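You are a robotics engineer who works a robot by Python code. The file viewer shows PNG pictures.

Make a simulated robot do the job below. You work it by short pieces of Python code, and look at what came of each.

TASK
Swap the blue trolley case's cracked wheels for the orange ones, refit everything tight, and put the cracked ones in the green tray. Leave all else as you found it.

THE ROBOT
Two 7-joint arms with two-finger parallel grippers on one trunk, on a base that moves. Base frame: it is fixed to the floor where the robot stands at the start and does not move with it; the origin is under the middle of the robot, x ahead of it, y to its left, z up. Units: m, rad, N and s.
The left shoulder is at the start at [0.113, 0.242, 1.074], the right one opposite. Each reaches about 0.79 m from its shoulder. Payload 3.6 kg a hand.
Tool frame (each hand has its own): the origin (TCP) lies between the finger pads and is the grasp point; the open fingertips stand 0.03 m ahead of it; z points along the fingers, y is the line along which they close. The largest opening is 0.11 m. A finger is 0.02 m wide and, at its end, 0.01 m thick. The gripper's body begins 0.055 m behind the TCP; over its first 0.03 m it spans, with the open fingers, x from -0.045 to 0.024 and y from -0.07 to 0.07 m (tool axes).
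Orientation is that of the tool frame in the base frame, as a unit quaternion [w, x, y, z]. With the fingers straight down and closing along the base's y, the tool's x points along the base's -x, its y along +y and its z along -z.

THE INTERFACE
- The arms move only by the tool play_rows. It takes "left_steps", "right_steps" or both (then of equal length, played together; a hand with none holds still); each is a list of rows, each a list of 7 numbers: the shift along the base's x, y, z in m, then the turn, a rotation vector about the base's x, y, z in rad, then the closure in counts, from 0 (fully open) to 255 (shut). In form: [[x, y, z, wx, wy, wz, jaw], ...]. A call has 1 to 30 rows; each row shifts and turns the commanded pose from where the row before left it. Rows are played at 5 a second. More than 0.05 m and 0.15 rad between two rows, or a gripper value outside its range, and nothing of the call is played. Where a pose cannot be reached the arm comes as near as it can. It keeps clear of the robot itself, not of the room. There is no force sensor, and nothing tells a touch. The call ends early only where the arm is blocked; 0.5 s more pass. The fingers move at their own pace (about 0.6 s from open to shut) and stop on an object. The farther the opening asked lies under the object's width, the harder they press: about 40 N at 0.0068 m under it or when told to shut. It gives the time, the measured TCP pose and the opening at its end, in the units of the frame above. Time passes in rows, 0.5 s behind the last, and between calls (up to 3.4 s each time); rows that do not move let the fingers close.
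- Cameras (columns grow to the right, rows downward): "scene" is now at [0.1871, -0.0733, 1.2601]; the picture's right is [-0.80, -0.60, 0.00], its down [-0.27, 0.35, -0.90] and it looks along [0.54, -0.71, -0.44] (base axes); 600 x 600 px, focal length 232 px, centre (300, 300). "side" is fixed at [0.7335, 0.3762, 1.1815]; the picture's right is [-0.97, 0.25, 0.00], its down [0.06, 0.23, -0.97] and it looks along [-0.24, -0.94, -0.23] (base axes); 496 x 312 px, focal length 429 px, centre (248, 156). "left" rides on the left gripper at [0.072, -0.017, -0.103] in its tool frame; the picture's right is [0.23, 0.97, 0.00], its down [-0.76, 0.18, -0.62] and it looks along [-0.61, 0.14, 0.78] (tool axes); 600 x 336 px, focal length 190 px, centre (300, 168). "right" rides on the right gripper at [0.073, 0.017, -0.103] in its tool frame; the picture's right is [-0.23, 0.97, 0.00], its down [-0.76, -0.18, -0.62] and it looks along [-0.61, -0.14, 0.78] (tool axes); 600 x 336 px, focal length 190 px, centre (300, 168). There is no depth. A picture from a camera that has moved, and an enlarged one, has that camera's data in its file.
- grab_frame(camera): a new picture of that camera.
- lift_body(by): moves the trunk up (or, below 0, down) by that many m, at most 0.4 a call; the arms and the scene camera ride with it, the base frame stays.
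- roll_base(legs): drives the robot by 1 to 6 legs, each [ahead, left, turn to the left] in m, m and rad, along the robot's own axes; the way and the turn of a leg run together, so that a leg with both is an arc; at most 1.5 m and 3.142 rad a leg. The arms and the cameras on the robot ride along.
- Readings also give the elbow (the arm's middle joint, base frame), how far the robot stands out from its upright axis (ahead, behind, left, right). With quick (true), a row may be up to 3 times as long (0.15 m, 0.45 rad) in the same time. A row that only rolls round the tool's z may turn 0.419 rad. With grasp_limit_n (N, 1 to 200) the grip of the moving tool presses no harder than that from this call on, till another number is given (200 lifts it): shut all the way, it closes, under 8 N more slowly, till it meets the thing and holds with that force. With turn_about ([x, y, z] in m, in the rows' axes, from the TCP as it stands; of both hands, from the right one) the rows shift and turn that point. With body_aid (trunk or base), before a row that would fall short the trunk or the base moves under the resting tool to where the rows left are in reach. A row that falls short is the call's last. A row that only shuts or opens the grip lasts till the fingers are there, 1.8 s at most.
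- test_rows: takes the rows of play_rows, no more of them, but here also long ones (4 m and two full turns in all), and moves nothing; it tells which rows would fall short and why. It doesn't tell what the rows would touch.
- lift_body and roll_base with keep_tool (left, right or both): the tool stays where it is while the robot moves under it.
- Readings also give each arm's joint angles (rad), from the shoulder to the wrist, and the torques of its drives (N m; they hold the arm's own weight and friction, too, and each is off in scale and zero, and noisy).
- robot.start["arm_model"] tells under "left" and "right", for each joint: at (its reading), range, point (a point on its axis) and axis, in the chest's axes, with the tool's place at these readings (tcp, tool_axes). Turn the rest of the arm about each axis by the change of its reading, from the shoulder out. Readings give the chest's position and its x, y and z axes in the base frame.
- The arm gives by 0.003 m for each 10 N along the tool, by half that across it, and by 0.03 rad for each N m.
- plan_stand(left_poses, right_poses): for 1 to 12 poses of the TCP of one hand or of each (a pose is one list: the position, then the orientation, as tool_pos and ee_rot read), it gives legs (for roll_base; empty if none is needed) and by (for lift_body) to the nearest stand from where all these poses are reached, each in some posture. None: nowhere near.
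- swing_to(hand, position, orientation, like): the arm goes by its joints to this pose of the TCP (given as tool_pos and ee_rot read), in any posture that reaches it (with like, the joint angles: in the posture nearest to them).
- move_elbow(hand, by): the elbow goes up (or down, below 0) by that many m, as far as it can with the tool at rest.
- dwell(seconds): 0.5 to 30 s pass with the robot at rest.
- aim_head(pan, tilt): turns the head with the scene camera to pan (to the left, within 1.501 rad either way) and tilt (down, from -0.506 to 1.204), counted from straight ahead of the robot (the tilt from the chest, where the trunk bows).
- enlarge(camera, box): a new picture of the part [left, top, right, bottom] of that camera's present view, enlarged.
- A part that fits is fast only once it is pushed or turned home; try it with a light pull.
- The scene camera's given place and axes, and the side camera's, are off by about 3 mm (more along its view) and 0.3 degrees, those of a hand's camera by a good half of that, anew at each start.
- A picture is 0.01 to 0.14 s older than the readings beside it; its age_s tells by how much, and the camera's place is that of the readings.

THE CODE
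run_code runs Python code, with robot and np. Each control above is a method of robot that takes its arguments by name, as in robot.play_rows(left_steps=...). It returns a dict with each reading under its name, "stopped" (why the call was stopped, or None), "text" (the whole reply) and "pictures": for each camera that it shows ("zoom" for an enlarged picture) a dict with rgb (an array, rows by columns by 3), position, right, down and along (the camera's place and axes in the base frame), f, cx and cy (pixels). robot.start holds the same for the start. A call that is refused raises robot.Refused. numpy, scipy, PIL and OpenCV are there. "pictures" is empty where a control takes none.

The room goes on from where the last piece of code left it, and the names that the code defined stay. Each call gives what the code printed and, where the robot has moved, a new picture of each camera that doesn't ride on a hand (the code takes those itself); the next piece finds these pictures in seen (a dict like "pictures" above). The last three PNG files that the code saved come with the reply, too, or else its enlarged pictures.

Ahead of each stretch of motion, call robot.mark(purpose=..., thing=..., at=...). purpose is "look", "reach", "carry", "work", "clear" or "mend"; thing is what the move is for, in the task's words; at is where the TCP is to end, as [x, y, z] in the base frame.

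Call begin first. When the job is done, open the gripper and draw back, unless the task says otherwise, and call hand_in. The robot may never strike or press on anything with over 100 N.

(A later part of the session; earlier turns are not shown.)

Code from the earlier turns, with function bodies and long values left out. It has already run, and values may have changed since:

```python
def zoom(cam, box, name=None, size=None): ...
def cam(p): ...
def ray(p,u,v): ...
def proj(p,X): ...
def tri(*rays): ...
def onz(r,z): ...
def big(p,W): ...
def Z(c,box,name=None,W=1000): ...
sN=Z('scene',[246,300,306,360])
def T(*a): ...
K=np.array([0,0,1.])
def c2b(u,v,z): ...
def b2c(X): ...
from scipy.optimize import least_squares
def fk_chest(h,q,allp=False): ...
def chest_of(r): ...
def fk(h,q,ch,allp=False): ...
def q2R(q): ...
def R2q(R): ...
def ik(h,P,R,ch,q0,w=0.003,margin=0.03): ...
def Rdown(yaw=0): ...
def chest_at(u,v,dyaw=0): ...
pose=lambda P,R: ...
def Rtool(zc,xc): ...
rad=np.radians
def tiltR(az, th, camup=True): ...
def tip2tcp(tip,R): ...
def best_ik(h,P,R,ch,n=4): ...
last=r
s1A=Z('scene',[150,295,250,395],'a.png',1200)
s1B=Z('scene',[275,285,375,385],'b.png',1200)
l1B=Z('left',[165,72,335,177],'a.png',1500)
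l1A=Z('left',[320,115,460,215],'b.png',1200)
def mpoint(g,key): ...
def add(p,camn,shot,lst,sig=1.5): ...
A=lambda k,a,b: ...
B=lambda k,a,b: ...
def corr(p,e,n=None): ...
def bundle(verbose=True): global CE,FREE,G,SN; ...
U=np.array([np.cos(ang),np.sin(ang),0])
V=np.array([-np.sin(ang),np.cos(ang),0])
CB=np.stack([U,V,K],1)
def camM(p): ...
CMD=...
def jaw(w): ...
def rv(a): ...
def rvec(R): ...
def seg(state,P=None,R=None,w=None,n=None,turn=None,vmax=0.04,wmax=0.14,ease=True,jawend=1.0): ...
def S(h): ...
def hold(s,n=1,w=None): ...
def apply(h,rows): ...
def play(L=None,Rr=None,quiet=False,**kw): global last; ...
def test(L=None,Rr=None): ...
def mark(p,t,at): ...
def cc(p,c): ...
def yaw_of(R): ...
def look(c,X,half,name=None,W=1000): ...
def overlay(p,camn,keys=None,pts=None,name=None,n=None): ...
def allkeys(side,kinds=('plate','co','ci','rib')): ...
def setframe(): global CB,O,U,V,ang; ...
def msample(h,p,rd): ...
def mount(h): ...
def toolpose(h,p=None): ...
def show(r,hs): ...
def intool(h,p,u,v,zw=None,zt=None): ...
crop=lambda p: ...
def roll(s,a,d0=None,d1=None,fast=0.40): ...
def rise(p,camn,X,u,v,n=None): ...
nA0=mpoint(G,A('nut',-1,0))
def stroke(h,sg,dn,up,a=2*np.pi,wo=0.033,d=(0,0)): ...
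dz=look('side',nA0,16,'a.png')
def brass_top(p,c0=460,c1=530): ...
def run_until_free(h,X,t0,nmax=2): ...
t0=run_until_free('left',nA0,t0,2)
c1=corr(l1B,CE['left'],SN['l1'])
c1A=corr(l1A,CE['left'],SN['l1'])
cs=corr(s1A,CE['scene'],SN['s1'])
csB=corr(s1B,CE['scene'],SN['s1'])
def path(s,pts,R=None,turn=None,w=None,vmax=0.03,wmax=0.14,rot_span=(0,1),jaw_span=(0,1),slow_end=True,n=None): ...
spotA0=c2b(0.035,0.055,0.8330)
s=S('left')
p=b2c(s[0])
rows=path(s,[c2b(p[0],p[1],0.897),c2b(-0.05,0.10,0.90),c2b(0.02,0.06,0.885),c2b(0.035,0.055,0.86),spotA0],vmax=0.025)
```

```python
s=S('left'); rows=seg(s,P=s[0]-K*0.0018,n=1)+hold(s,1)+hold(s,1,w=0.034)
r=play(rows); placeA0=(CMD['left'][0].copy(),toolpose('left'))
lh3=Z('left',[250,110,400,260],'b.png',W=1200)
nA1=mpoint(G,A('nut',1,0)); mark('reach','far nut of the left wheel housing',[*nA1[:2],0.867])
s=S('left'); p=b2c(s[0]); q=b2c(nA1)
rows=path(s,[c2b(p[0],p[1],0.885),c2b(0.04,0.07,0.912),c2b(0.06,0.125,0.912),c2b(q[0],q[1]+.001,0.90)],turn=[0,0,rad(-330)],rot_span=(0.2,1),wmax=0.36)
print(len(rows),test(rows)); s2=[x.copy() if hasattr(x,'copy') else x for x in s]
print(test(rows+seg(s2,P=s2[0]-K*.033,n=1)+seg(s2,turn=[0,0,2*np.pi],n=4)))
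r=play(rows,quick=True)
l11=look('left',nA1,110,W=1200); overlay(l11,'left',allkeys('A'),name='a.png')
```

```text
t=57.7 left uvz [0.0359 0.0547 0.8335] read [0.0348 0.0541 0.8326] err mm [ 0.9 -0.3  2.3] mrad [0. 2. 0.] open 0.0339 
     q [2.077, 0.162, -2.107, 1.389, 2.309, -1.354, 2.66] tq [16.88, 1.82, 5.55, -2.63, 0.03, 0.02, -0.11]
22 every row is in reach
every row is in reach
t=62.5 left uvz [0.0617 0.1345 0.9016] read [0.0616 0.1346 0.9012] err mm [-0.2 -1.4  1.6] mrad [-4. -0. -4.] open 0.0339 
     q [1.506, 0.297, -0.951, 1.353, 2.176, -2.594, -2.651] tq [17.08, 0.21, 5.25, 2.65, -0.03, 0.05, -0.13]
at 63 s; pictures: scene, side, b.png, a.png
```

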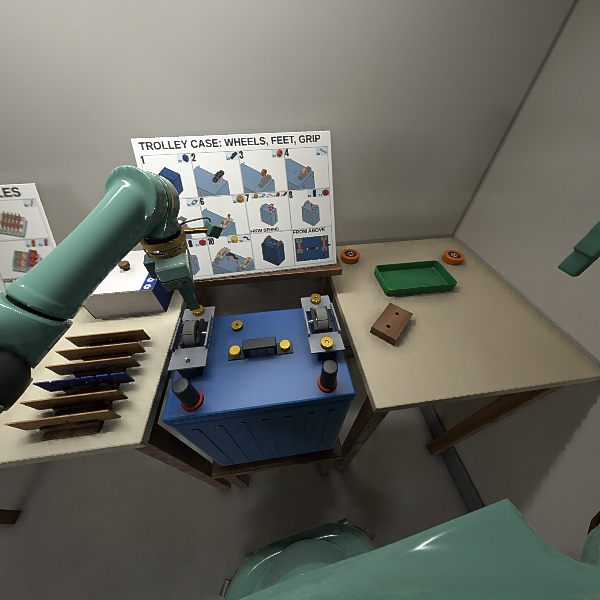

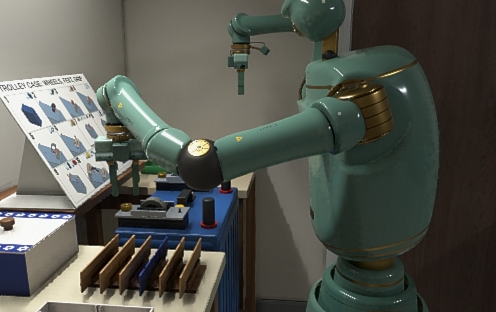

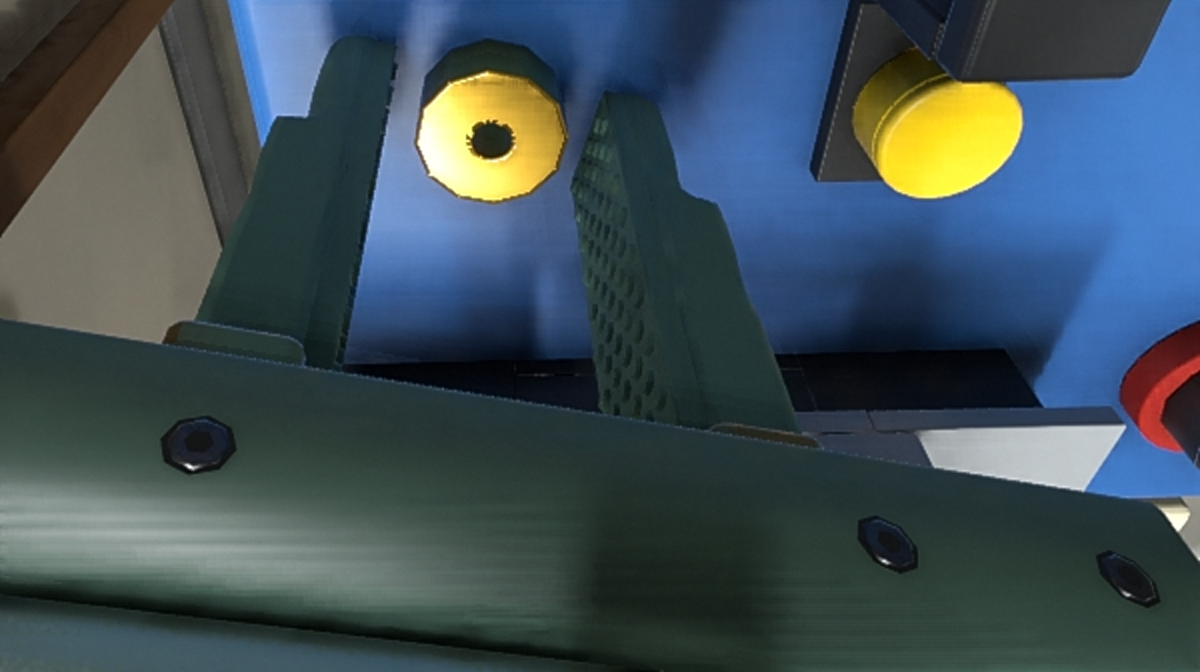

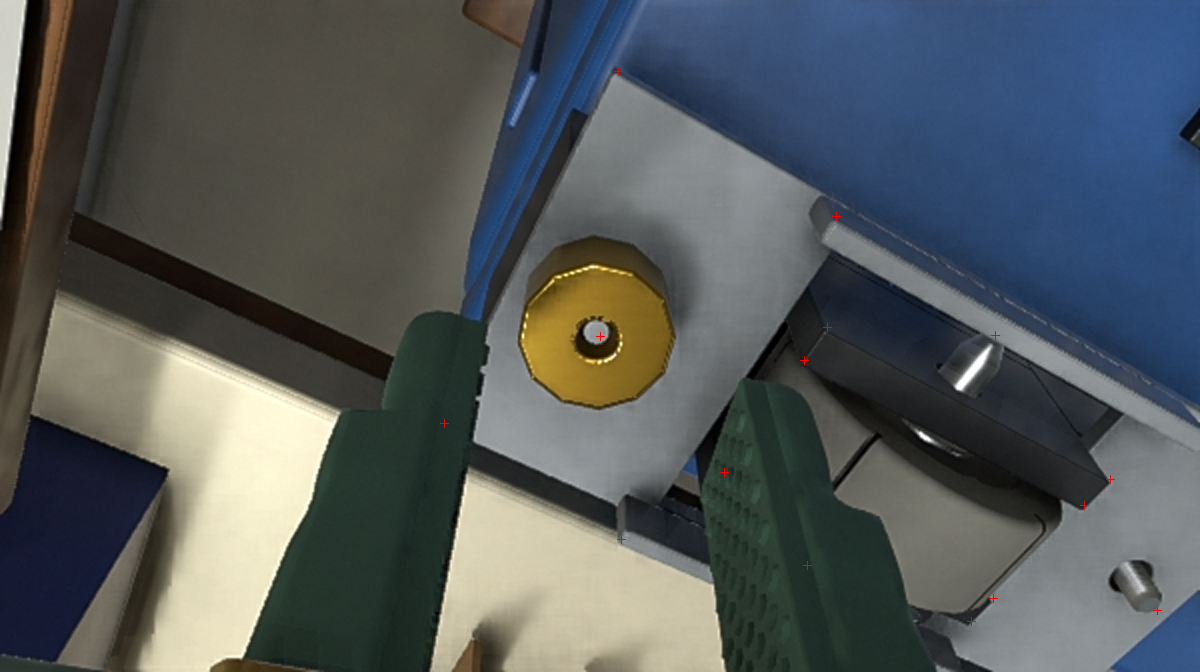

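```python
s=S('left'); q=b2c(nA1)
r=play(seg(s,P=c2b(q[0]+.0002,q[1]+.001,0.8662),vmax=0.02))
l12=Z('left',[250,110,400,260],'b.png',W=1200); print(intool('left',l12,488,149,zw=G['zn']), last['left_elbow'])
dz=look('side',nA1,16); tA1=brass_top(dz)
mark('work','far nut of the left wheel housing',CMD['left'][0])
s=S('left'); r=play(hold(s,1,w=0.016)+roll(s,2*np.pi,d0=[0,0,0.0005]))
dz=look('side',nA1,16,'a.png'); print((tA1-brass_top(dz))/13)
```

```text
t=63.3 left uvz [0.0608 0.137  0.868 ] read [0.0615 0.1345 0.8678] err mm [-1.3  1.2  1.8] mrad [-3. -0. -0.] open 0.0339 
     q [1.41, 0.284, -0.906, 1.361, 2.051, -2.557, -2.709] tq [16.48, -0.17, 5.01, 2.82, 0.03, 0.04, -0.11]
(array([-0.0016, -0.    ,  0.0206]), array([0.0604, 0.1386, 0.8474])) [0.6171, -0.3591, 0.9613]
t=67.9 left uvz [0.0607 0.1361 0.8689] read [0.0615 0.1362 0.8689] err mm [-1.4  0.2  2.2] mrad [-0. -2. 11.] open 0.0238 
     q [2.131, 0.319, -2.128, 1.349, 2.381, -1.428, 3.012] tq [15.89, 0.04, 5.49, -2.1, 0.63, 0.39, -0.15]
0.7692307692307693
at 68 s; pictures: scene, side, b.png, a.png
```

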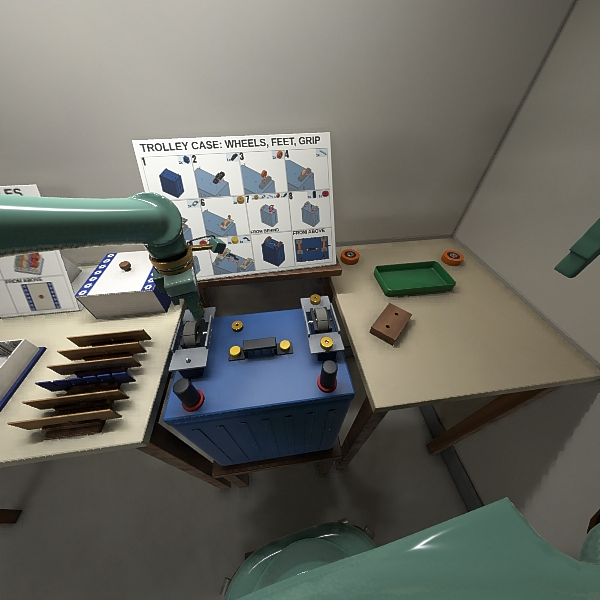

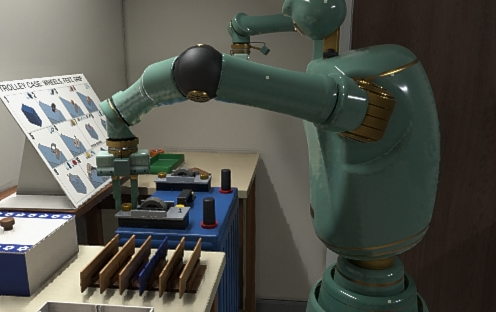

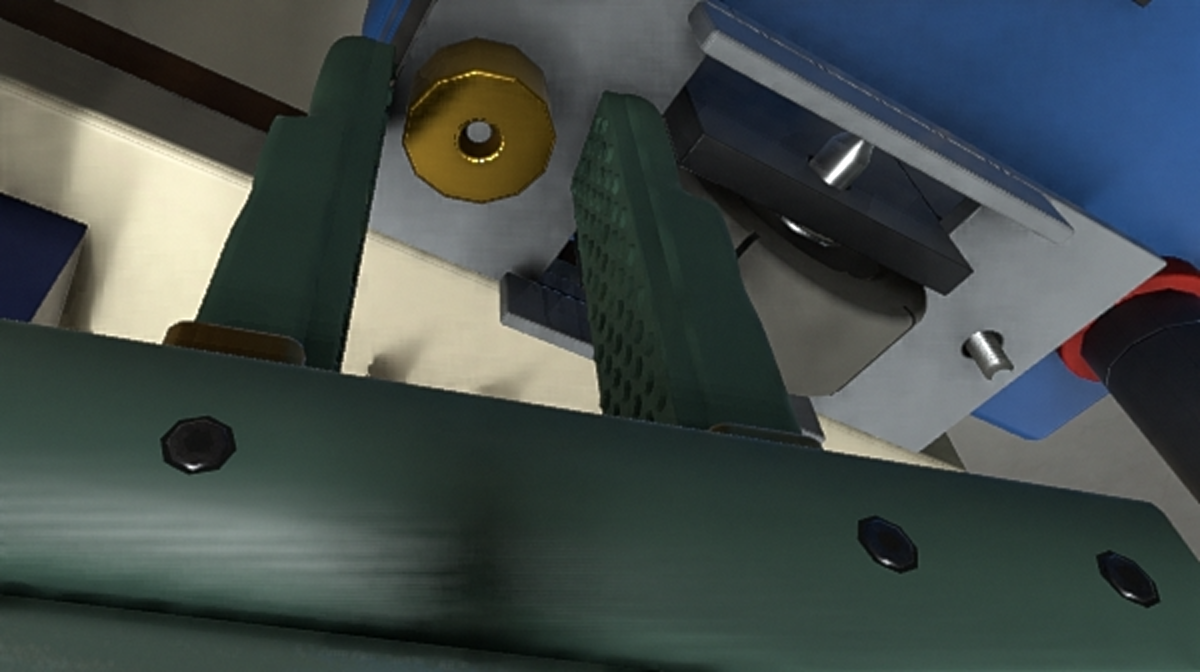

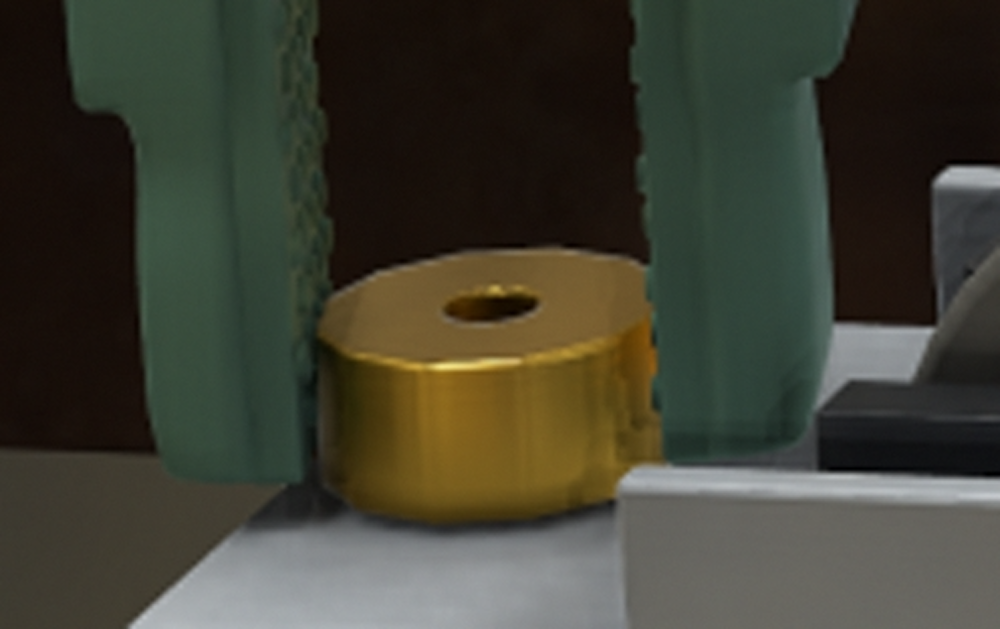

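```python
def stroke(h,sg,dn,up,a=2*np.pi,b=None,wo=0.033,d=(0,0),quiet=True):
    k='L' if h=='left' else 'Rr'; b=a if b is None else b
    s=S(h); rows=hold(s,1,w=wo)+roll(s,-sg*b,d0=U*d[0]+V*d[1]+K*dn)
    play(**{k:rows},quiet=quiet)
    s=S(h); rows=hold(s,1,w=0.016)+roll(s,sg*a,d0=[0,0,up])
    play(**{k:rows})
def rs(X,t): 
    dz=look('side',X,16,'a.png'); v=(t-brass_top(dz))/13; print('rise',round(v,2)); return v
stroke('left',1,0.0005,0.0005,a=rad(355),b=rad(360),d=(0.0006,0)); rs(nA1,tA1)
stroke('left',1,0.0005,0.0005); rs(nA1,tA1)
stroke('left',1,0.0005,0.004); rs(nA1,tA1)
```

```text
t=76.6 left uvz [0.0611 0.1342 0.8696] read [0.0624 0.1341 0.8696] err mm [-1.6 -1.7  1.9] mrad [-3.  5. 11.] open 0.0238 
     q [2.117, 0.323, -2.101, 1.337, 2.382, -1.459, 2.934] tq [17.73, 0.62, 5.65, -4.33, -0.52, 0.49, -0.09]
rise 1.77
t=85.6 left uvz [0.0619 0.1349 0.8703] read [0.0615 0.1351 0.8697] err mm [-0.7 -0.9  1.6] mrad [2. 4. 8.] open 0.0238 
     q [2.124, 0.321, -2.098, 1.342, 2.381, -1.464, 2.939] tq [16.33, 0.41, 5.15, -3.17, 0.07, 0.06, -0.09]
rise 2.77
t=94.7 left uvz [0.0616 0.1347 0.872 ] read [0.0624 0.1355 0.8717] err mm [-1.1 -1.2 -1.2] mrad [-5.  4. 10.] open 0.0241 
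     q [2.143, 0.319, -2.124, 1.346, 2.403, -1.445, 2.923] tq [20.47, 1.18, 8.02, -5.14, -0.2, 0.06, -0.18]
rise 3.85
at 95 s; pictures: scene, side, a.png
```

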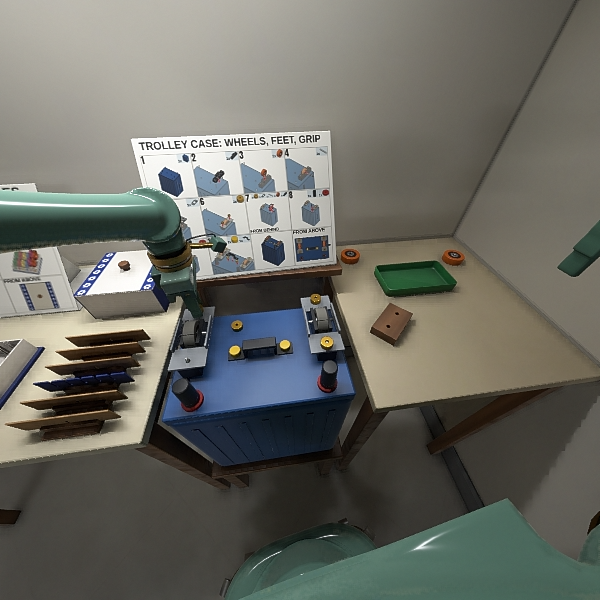

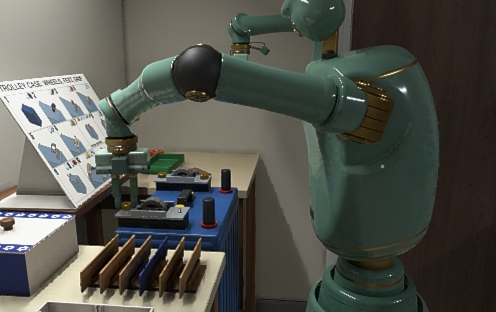

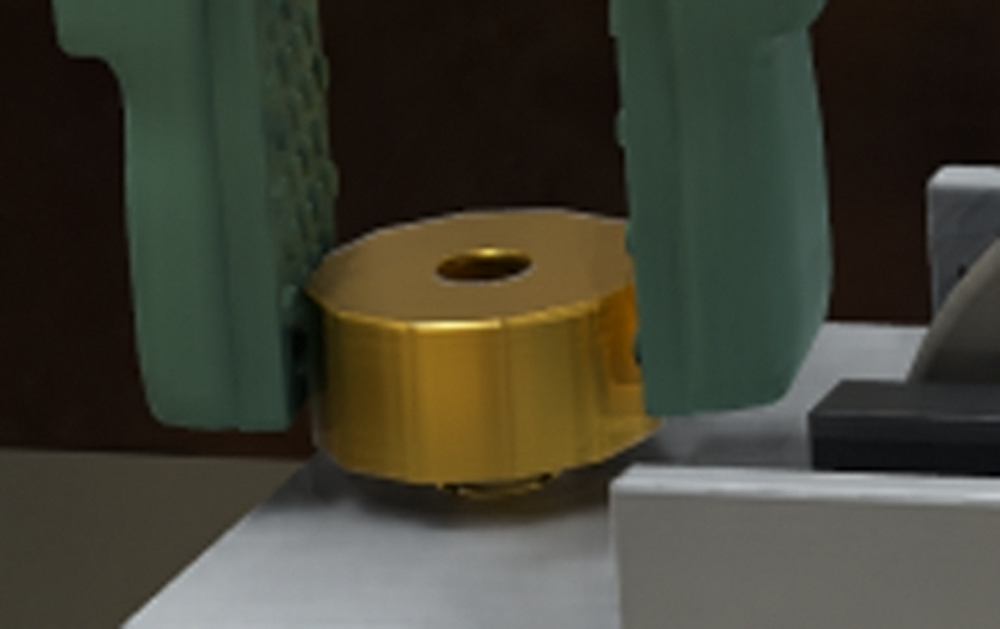

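```python
s=S('left'); play(hold(s,1,w=0.033)+roll(s,-rad(300),d0=U*(-0.0004)+K*(-0.003)))
rs(nA1,tA1); dz_open=look('side',nA1,16,'b.png')
s=S('left'); play(hold(s,1,w=0.016)+roll(s,rad(90),d0=K*0.003)); v=rs(nA1,tA1); tot=90
while v<5.2 and tot<300:
    s=S('left'); play(roll(s,rad(105),d0=K*0.0003)); v=rs(nA1,tA1); tot+=105
print(tot)
```

```text
t=98.6 left uvz [0.0622 0.1337 0.8709] read [0.0615 0.1349 0.8709] err mm [-0.  -2.1  0.7] mrad [-2. -0.  0.] open 0.0329 
     q [1.571, 0.363, -1.183, 1.347, 2.065, -2.244, -1.899] tq [17.31, 0.06, 5.55, 1.1, 0.06, 0.04, -0.12]
rise 3.85
t=100.7 left uvz [0.0618 0.1352 0.8743] read [0.0625 0.1348 0.8744] err mm [-0.5 -0.6  1.1] mrad [-2. -0. 10.] open 0.0241 
     q [1.744, 0.403, -1.459, 1.347, 2.131, -1.99, -0.435] tq [17.87, -0.14, 6.53, 0.06, 0.04, -0.04, -0.12]
rise 7.0
90
at 101 s; pictures: scene, side, b.png, a.png
```

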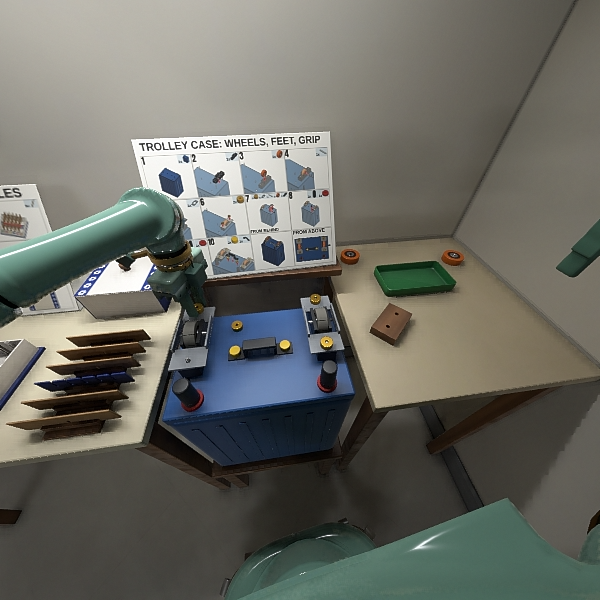

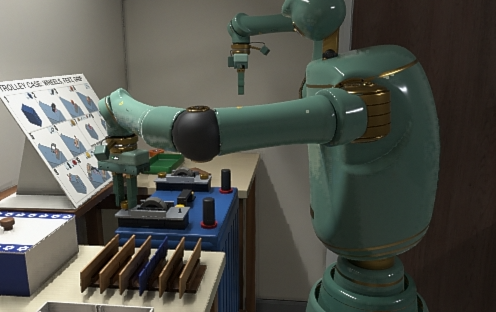

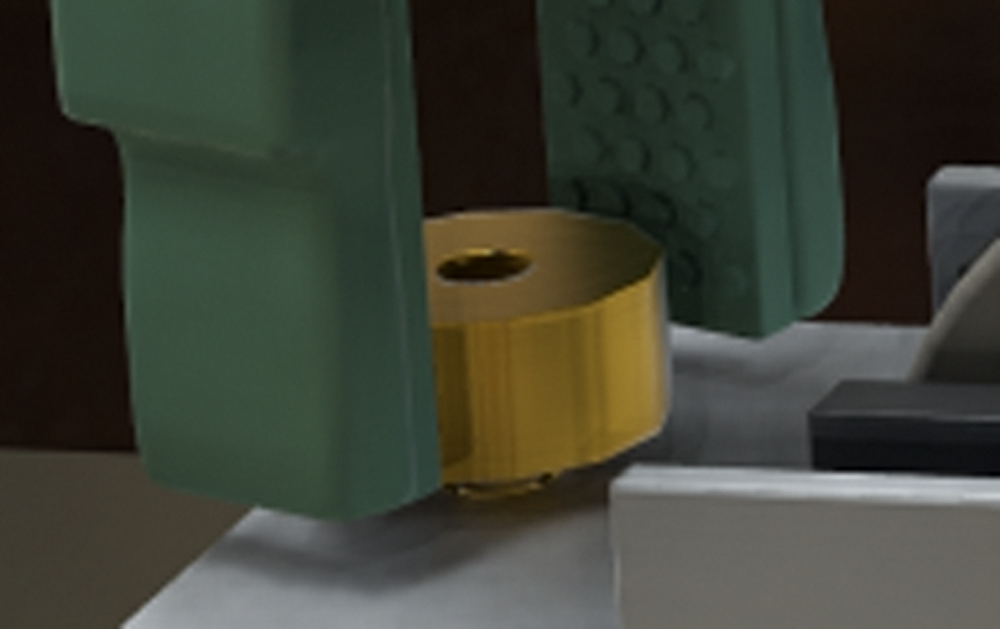

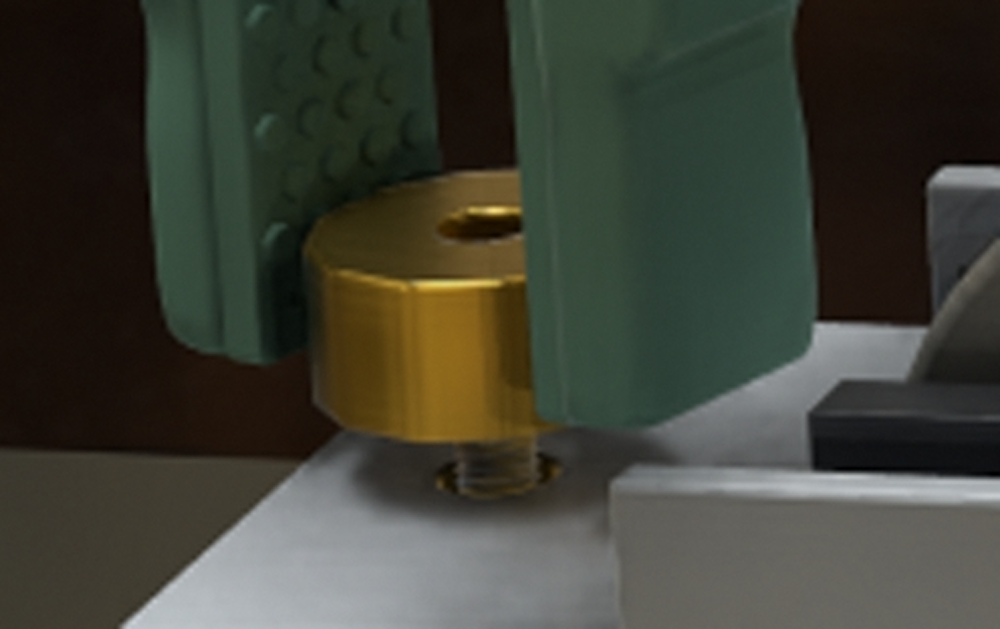

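```python
print(np.degrees(yaw_of(CMD['left'][1])))
spotA1=c2b(0.038,0.005,0.8315); mark('carry','far nut of the left wheel housing',spotA1)
s=S('left'); p=b2c(s[0])
rows=path(s,[c2b(p[0],p[1],0.895),c2b(0.058,0.10,0.897),c2b(0.04,0.02,0.88),c2b(0.038,0.005,0.855),spotA1],turn=[0,0,rad(60)],rot_span=(0.12,0.85),vmax=0.025)
r=play(rows)
lh4=Z('left',[250,110,400,260],'a.png',W=1200)
```

```text
-110.00350275049982
t=103.5 left uvz [0.0373 0.0039 0.8335] read [0.0373 0.0021 0.8333] err mm [-0.7 -1.1  2. ] mrad [ 1. -0.  3.] open 0.0241 
     q [1.813, 0.105, -1.712, 1.272, 2.119, -1.719, 0.707] tq [16.03, 0.09, 6.32, -1.07, 0.0, 0.04, -0.17]
at 103 s; pictures: scene, side, a.png
```

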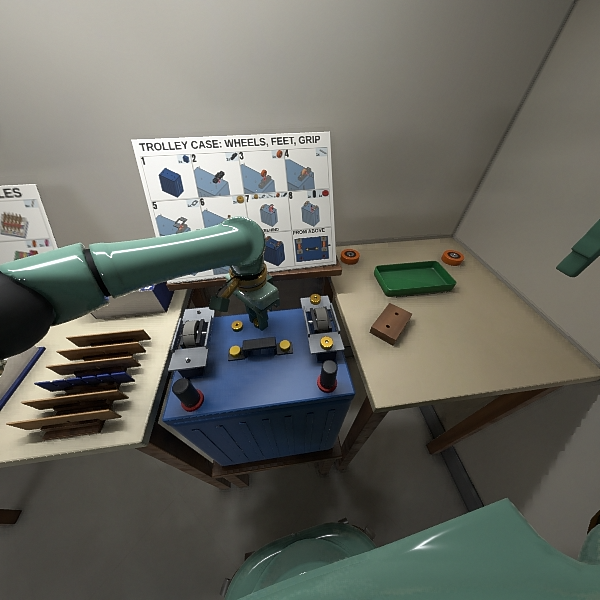

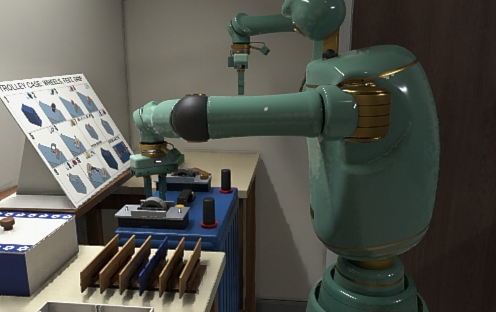

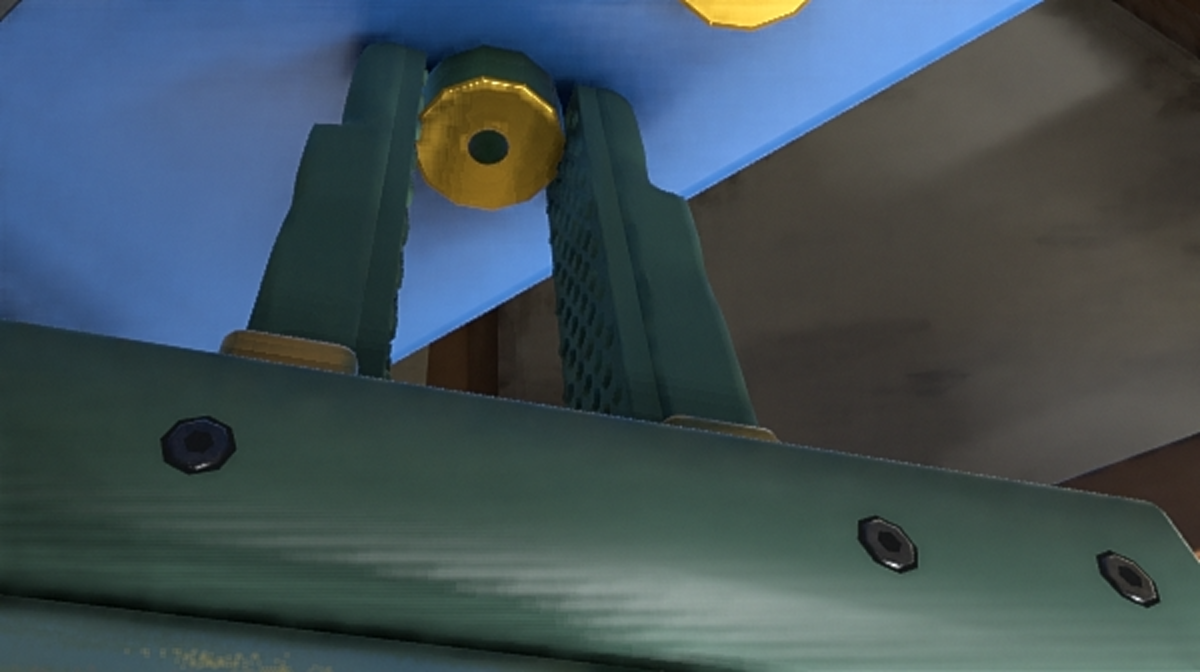

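```python
s=S('left'); r=play(hold(s,1,w=0.034),quiet=True); placeA1=(CMD['left'][0].copy(),toolpose('left'))
mark('reach','plate of the left wheel housing',c2b(0,0.135,0.863))
s=S('left'); p=b2c(s[0])
rows=path(s,[c2b(p[0],p[1],0.87),c2b(0.03,0.03,0.91),c2b(0.005,0.115,0.915),c2b(0.0008,0.136,0.90)],R=Rdown(0),rot_span=(0.2,0.95),w=0.082,jaw_span=(0.2,0.8),vmax=0.035)
r=play(rows)
l13=look('left',c2b(-0.01,0.135,0.84),110,W=1200); overlay(l13,'left',allkeys('A'),name='a.png')
s13=look('scene',c2b(0,-0.135,0.84),45,W=1000); overlay(s13,'scene',allkeys('B'),name='b.png')
d13=look('side',c2b(0,0.135,0.84),50,W=1200); overlay(d13,'side',allkeys('A')+allkeys('B'),name='c.png')
```

```text
t=106.4 left uvz [-0.0011  0.1335  0.8996] read [0.0004 0.1342 0.9002] err mm [-1.9 -2.5 -0.4] mrad [-1.  5.  4.] open 0.0818 
     q [2.087, 0.513, -1.866, 1.674, 2.281, -1.656, 1.496] tq [15.32, -0.27, 6.45, -2.07, 0.07, -0.05, -0.17]
at 106 s; pictures: scene, side, a.png, b.png, c.png
```

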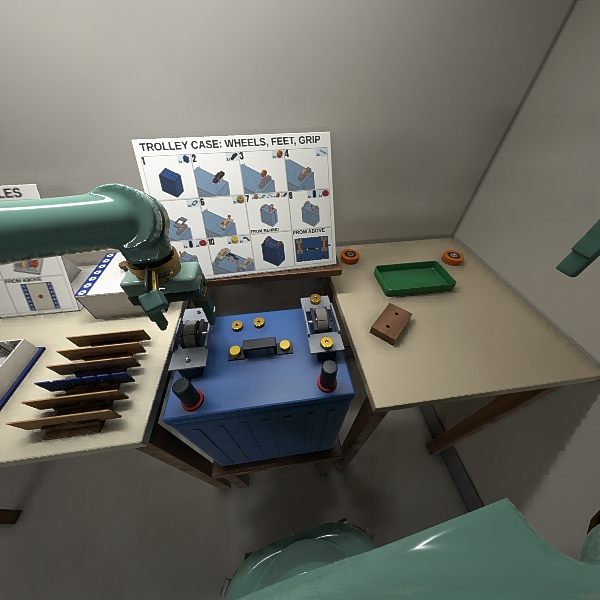

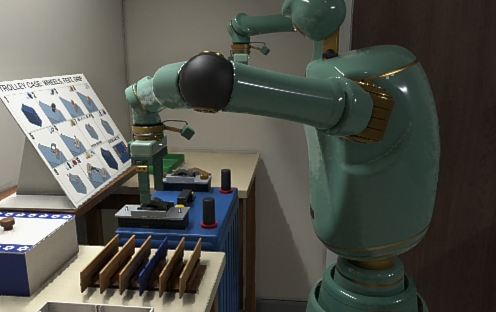

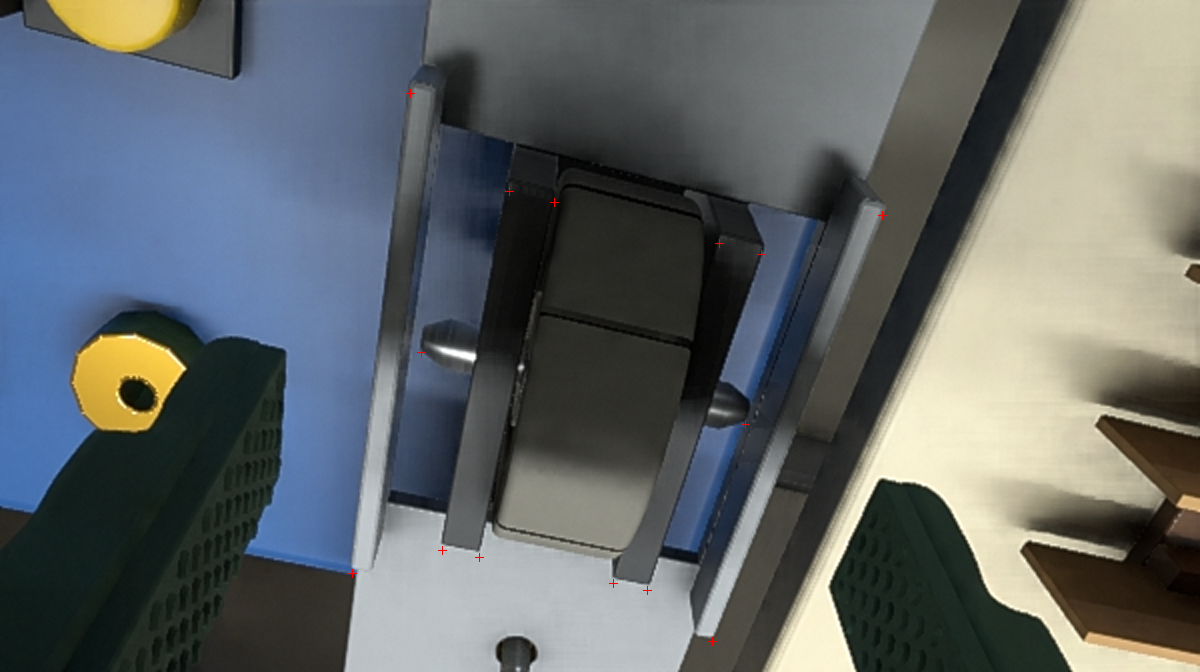

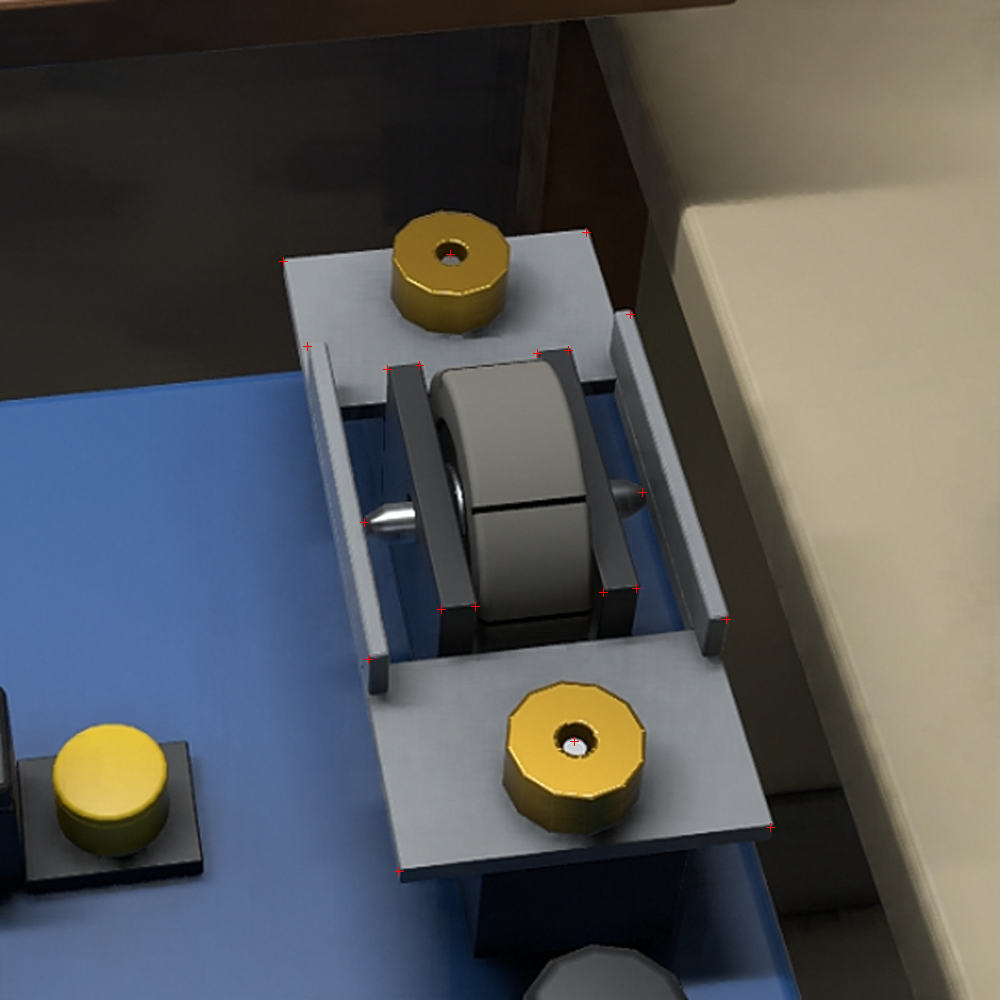

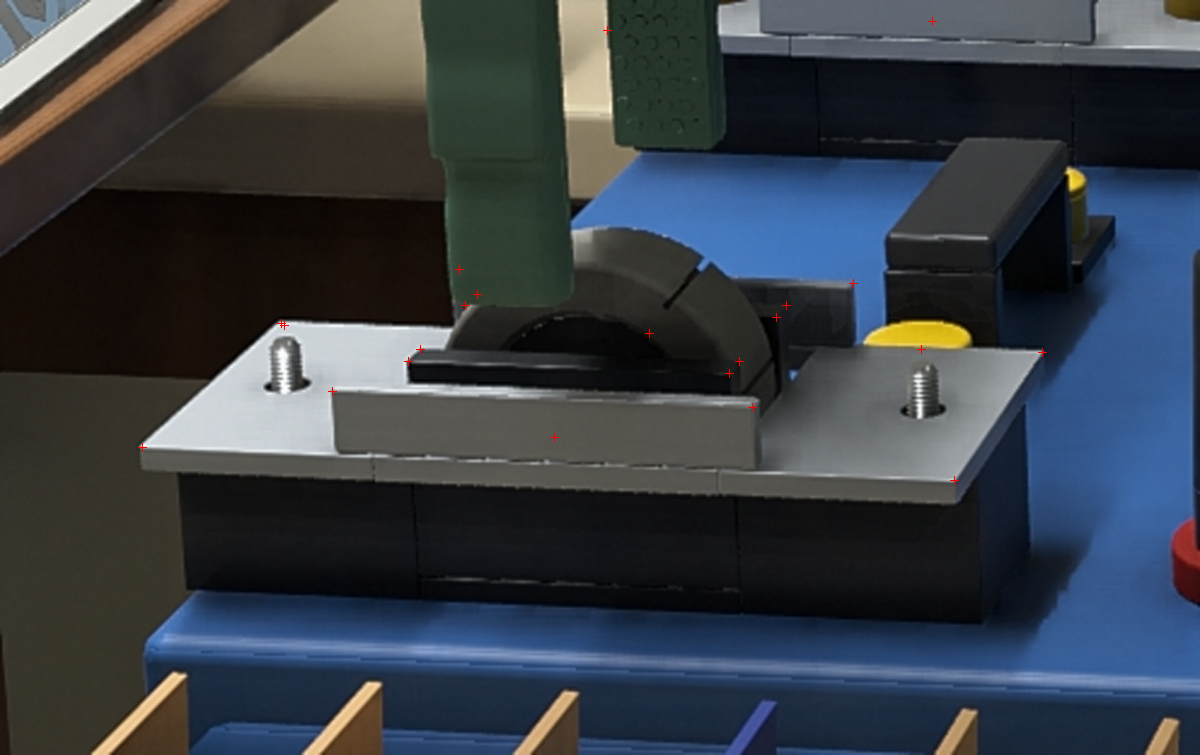

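```python
def pnp(h,p,obs,rotsig=0.004,verbose=True):
    """true tool pose in the model's world from one hand picture; obs = [(key or X,u,v)]"""
    X=np.array([mpoint(G,k) if isinstance(k,tuple) else k for k,_,_ in obs]); uv=np.array([[u,v] for _,u,v in obs],float)
    def f(n): return np.r_[(proj(corr(p,CE[h],n),X)-uv).ravel()/1.5,n[3:]/rotsig,n[:3]/0.02]
    s=least_squares(f,np.zeros(6),x_scale=.001,loss='soft_l1',f_scale=2); n=s.x
    P,R=toolpose(h,p); dR=rv(n[3:]); P2=p['position']+n[:3]+dR@(P-p['position']); R2=dR@R
    if verbose: print('pnp tool',b2c(P2),'vs cmd mm',np.round(CB.T@(P2-CMD[h][0])*1000,1),'mrad',np.round(CB.T@rvec(R2@CMD[h][1].T)*1000),'rms px',round(float(np.sqrt(np.mean(s.fun[:2*len(X)]**2)*2)*1.5),1))
    return P2,R2,n
P,R,n=pnp('left',l13,[(A('co',-1,-1),510,183),(A('ci',-1,-1),556,194),(A('ci',-1,1),719,235),(A('co',-1,1),763,245),(A('co',1,-1),443,543),(A('ci',1,-1),479,551),(A('ci',1,1),614,576),(A('co',1,1),648,584)])
cs=cc(d13,'side')
for uv in[(286,340),(923,366)]:
    o,d=ray(cs,*uv); t=((c2b(0,G['hv'],0)-o)@V)/(d@V); print(b2c(o+t*d))
```

```text
pnp tool [-0.0002  0.1335  0.9003] vs cmd mm [-1.  -2.5  0.3] mrad [-1.  5.  4.] rms px 0.8
[0.0617 0.1349 0.8443]
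[-0.0622  0.1349  0.844 ]
at 106 s; pictures: none, as the robot has not moved
```

```python
s=S('left'); r=play(seg(s,P=c2b(0.0006,0.1366,0.8625),vmax=0.02))
l14=Z('left',[200,50,440,200],'a.png',W=1200)
r=play(hold(s,1,w=0.058),grasp_limit_n=25)
l15=Z('left',[200,50,440,200],'b.png',W=1200)
d15=look('side',c2b(0,0.135,0.84),50,'c.png',W=1200)
```

```text
t=107.2 left uvz [-0.0015  0.1346  0.8635] read [-0.      0.1342  0.8636] err mm [-2.1 -2.   1. ] mrad [-1.  4.  3.] open 0.0818 
     q [2.012, 0.511, -1.88, 1.676, 2.187, -1.597, 1.484] tq [15.81, 0.91, 6.63, -1.32, 0.03, 0.11, -0.12]
t=108.4 left uvz [-0.0013  0.1347  0.8641] read [-0.      0.1339  0.8637] err mm [-1.9 -1.9  1.6] mrad [-1.  2.  4.] open 0.0675 
     q [2.014, 0.511, -1.88, 1.676, 2.185, -1.597, 1.485] tq [14.94, 0.07, 6.38, -1.88, 0.04, 0.03, -0.18]
at 108 s; pictures: scene, side, a.png, b.png, c.png
```

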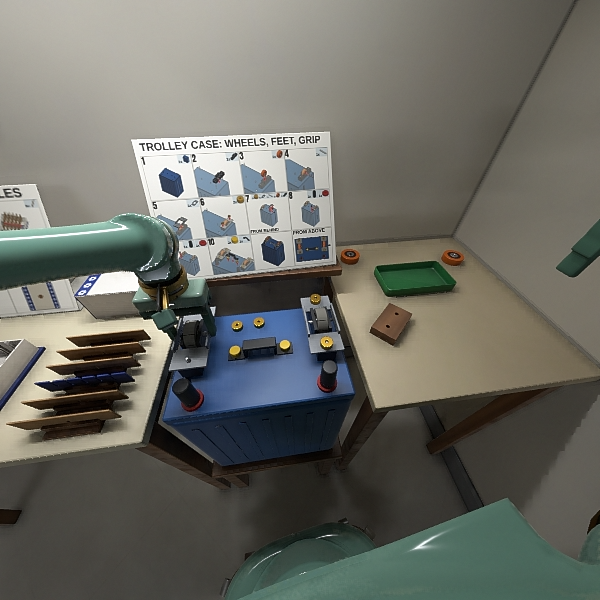

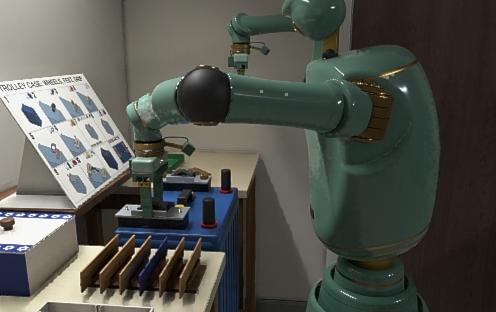

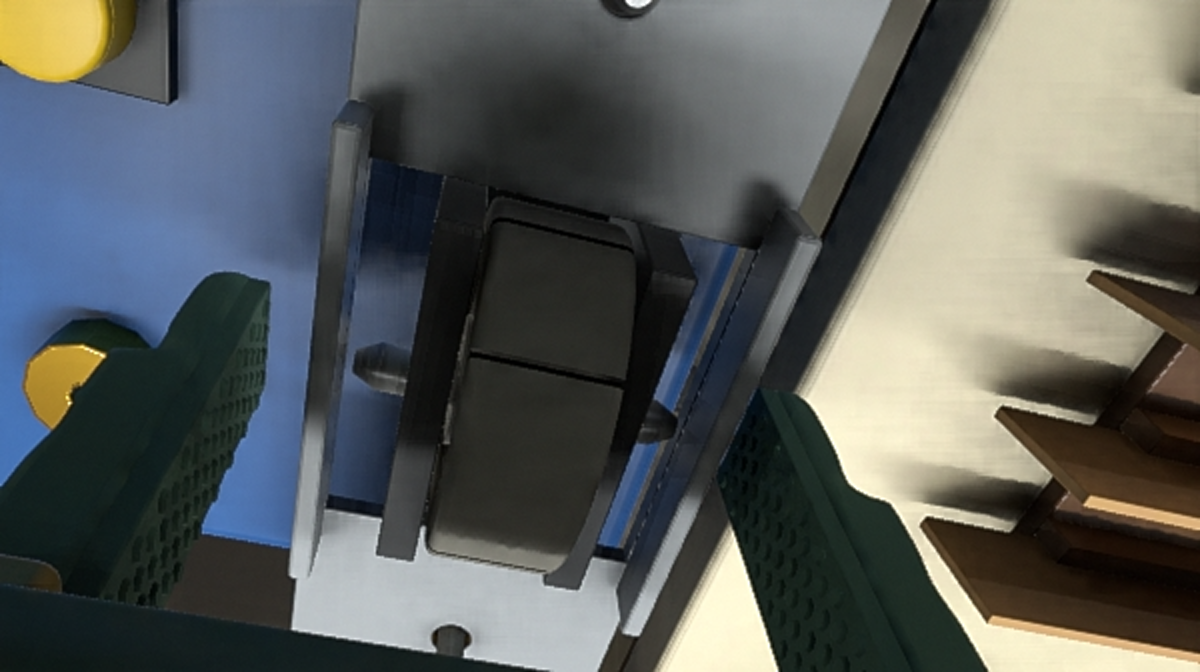

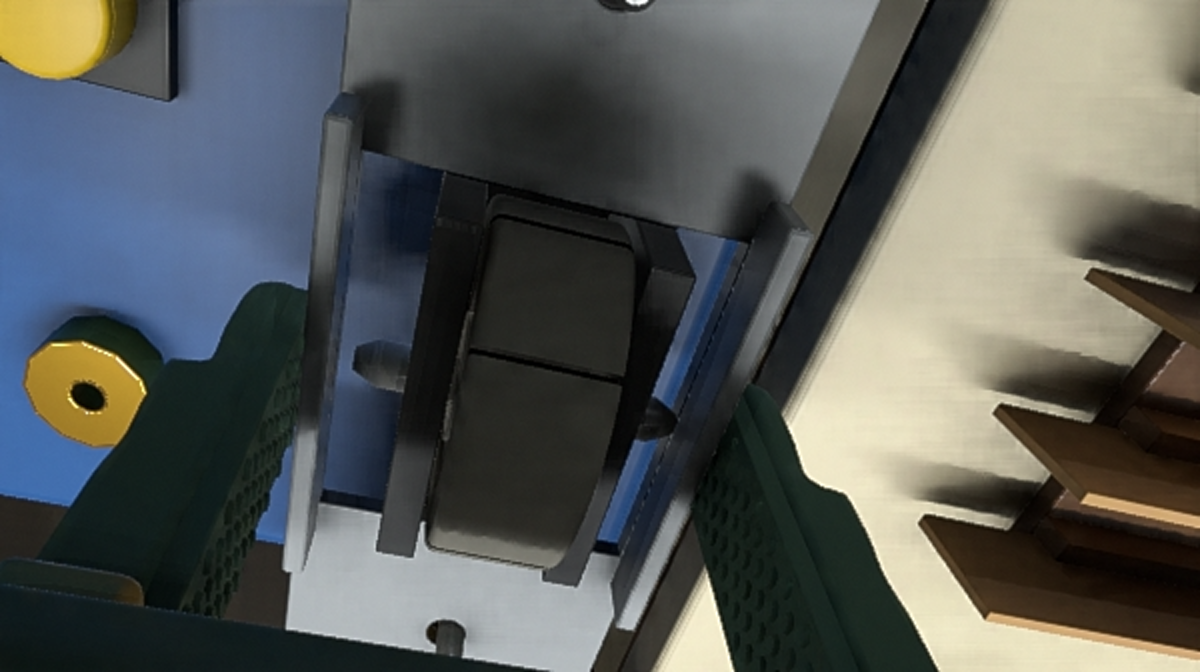

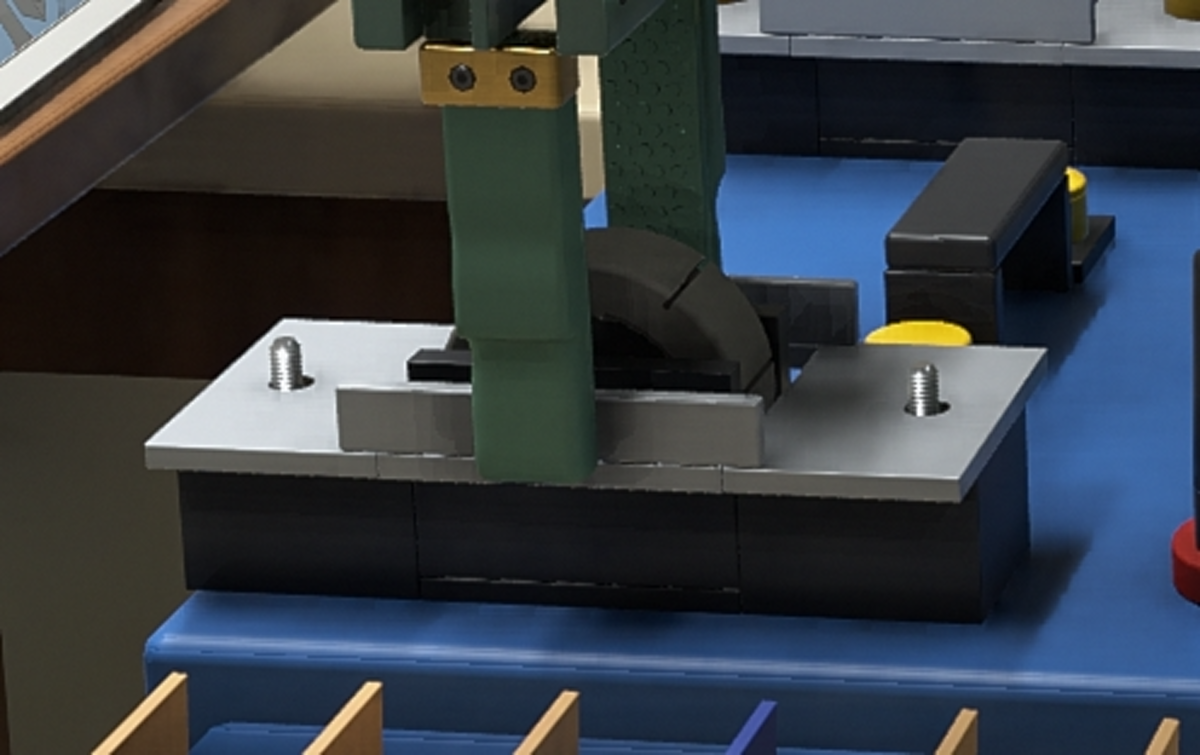

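```python
spotP=c2b(-0.110,0.0,0.8325); mark('carry','plate of the left wheel housing',spotP)
s=S('left'); p=b2c(s[0])
rows=seg(s,P=c2b(p[0]+.0004,p[1]+0.0008,0.880),vmax=0.007)
r=play(rows); l16=Z('left',[200,10,440,200],'a.png',W=1200)
rows=path(s,[c2b(p[0]+.0004,p[1]+0.0008,0.912),c2b(-0.03,0.10,0.922),c2b(-0.10,0.015,0.917),c2b(-0.11,0,0.895)],turn=[0,0,np.pi/2],rot_span=(0.16,0.92),vmax=0.03,slow_end=False)
rows+=seg(s,P=spotP,vmax=0.02)
r=play(rows)
l17=Z('left',[200,10,440,200],'b.png',W=1200); d17=look('side',c2b(-0.11,0.0,0.81),40,'c.png')
```

```text
t=109.4 left uvz [0.0007 0.1344 0.8815] read [0.0006 0.1357 0.8822] err mm [-0.3 -3.   1.5] mrad [-3. -1.  3.] open 0.0675 
     q [2.049, 0.515, -1.871, 1.677, 2.227, -1.625, 1.489] tq [15.87, -0.09, 6.64, -2.25, 0.15, -0.08, -0.1]
t=114.2 left uvz [-0.1102 -0.0006  0.834 ] read [-0.1114 -0.0015  0.8341] err mm [-0.2 -0.6  1.5] mrad [-3.  3. -2.] open 0.0675 
     q [2.517, -0.136, -2.419, 1.943, 2.419, -0.702, 3.03] tq [11.89, 5.29, 2.65, -2.84, 0.16, -0.26, -0.16]
at 114 s; pictures: scene, side, a.png, b.png, c.png
```

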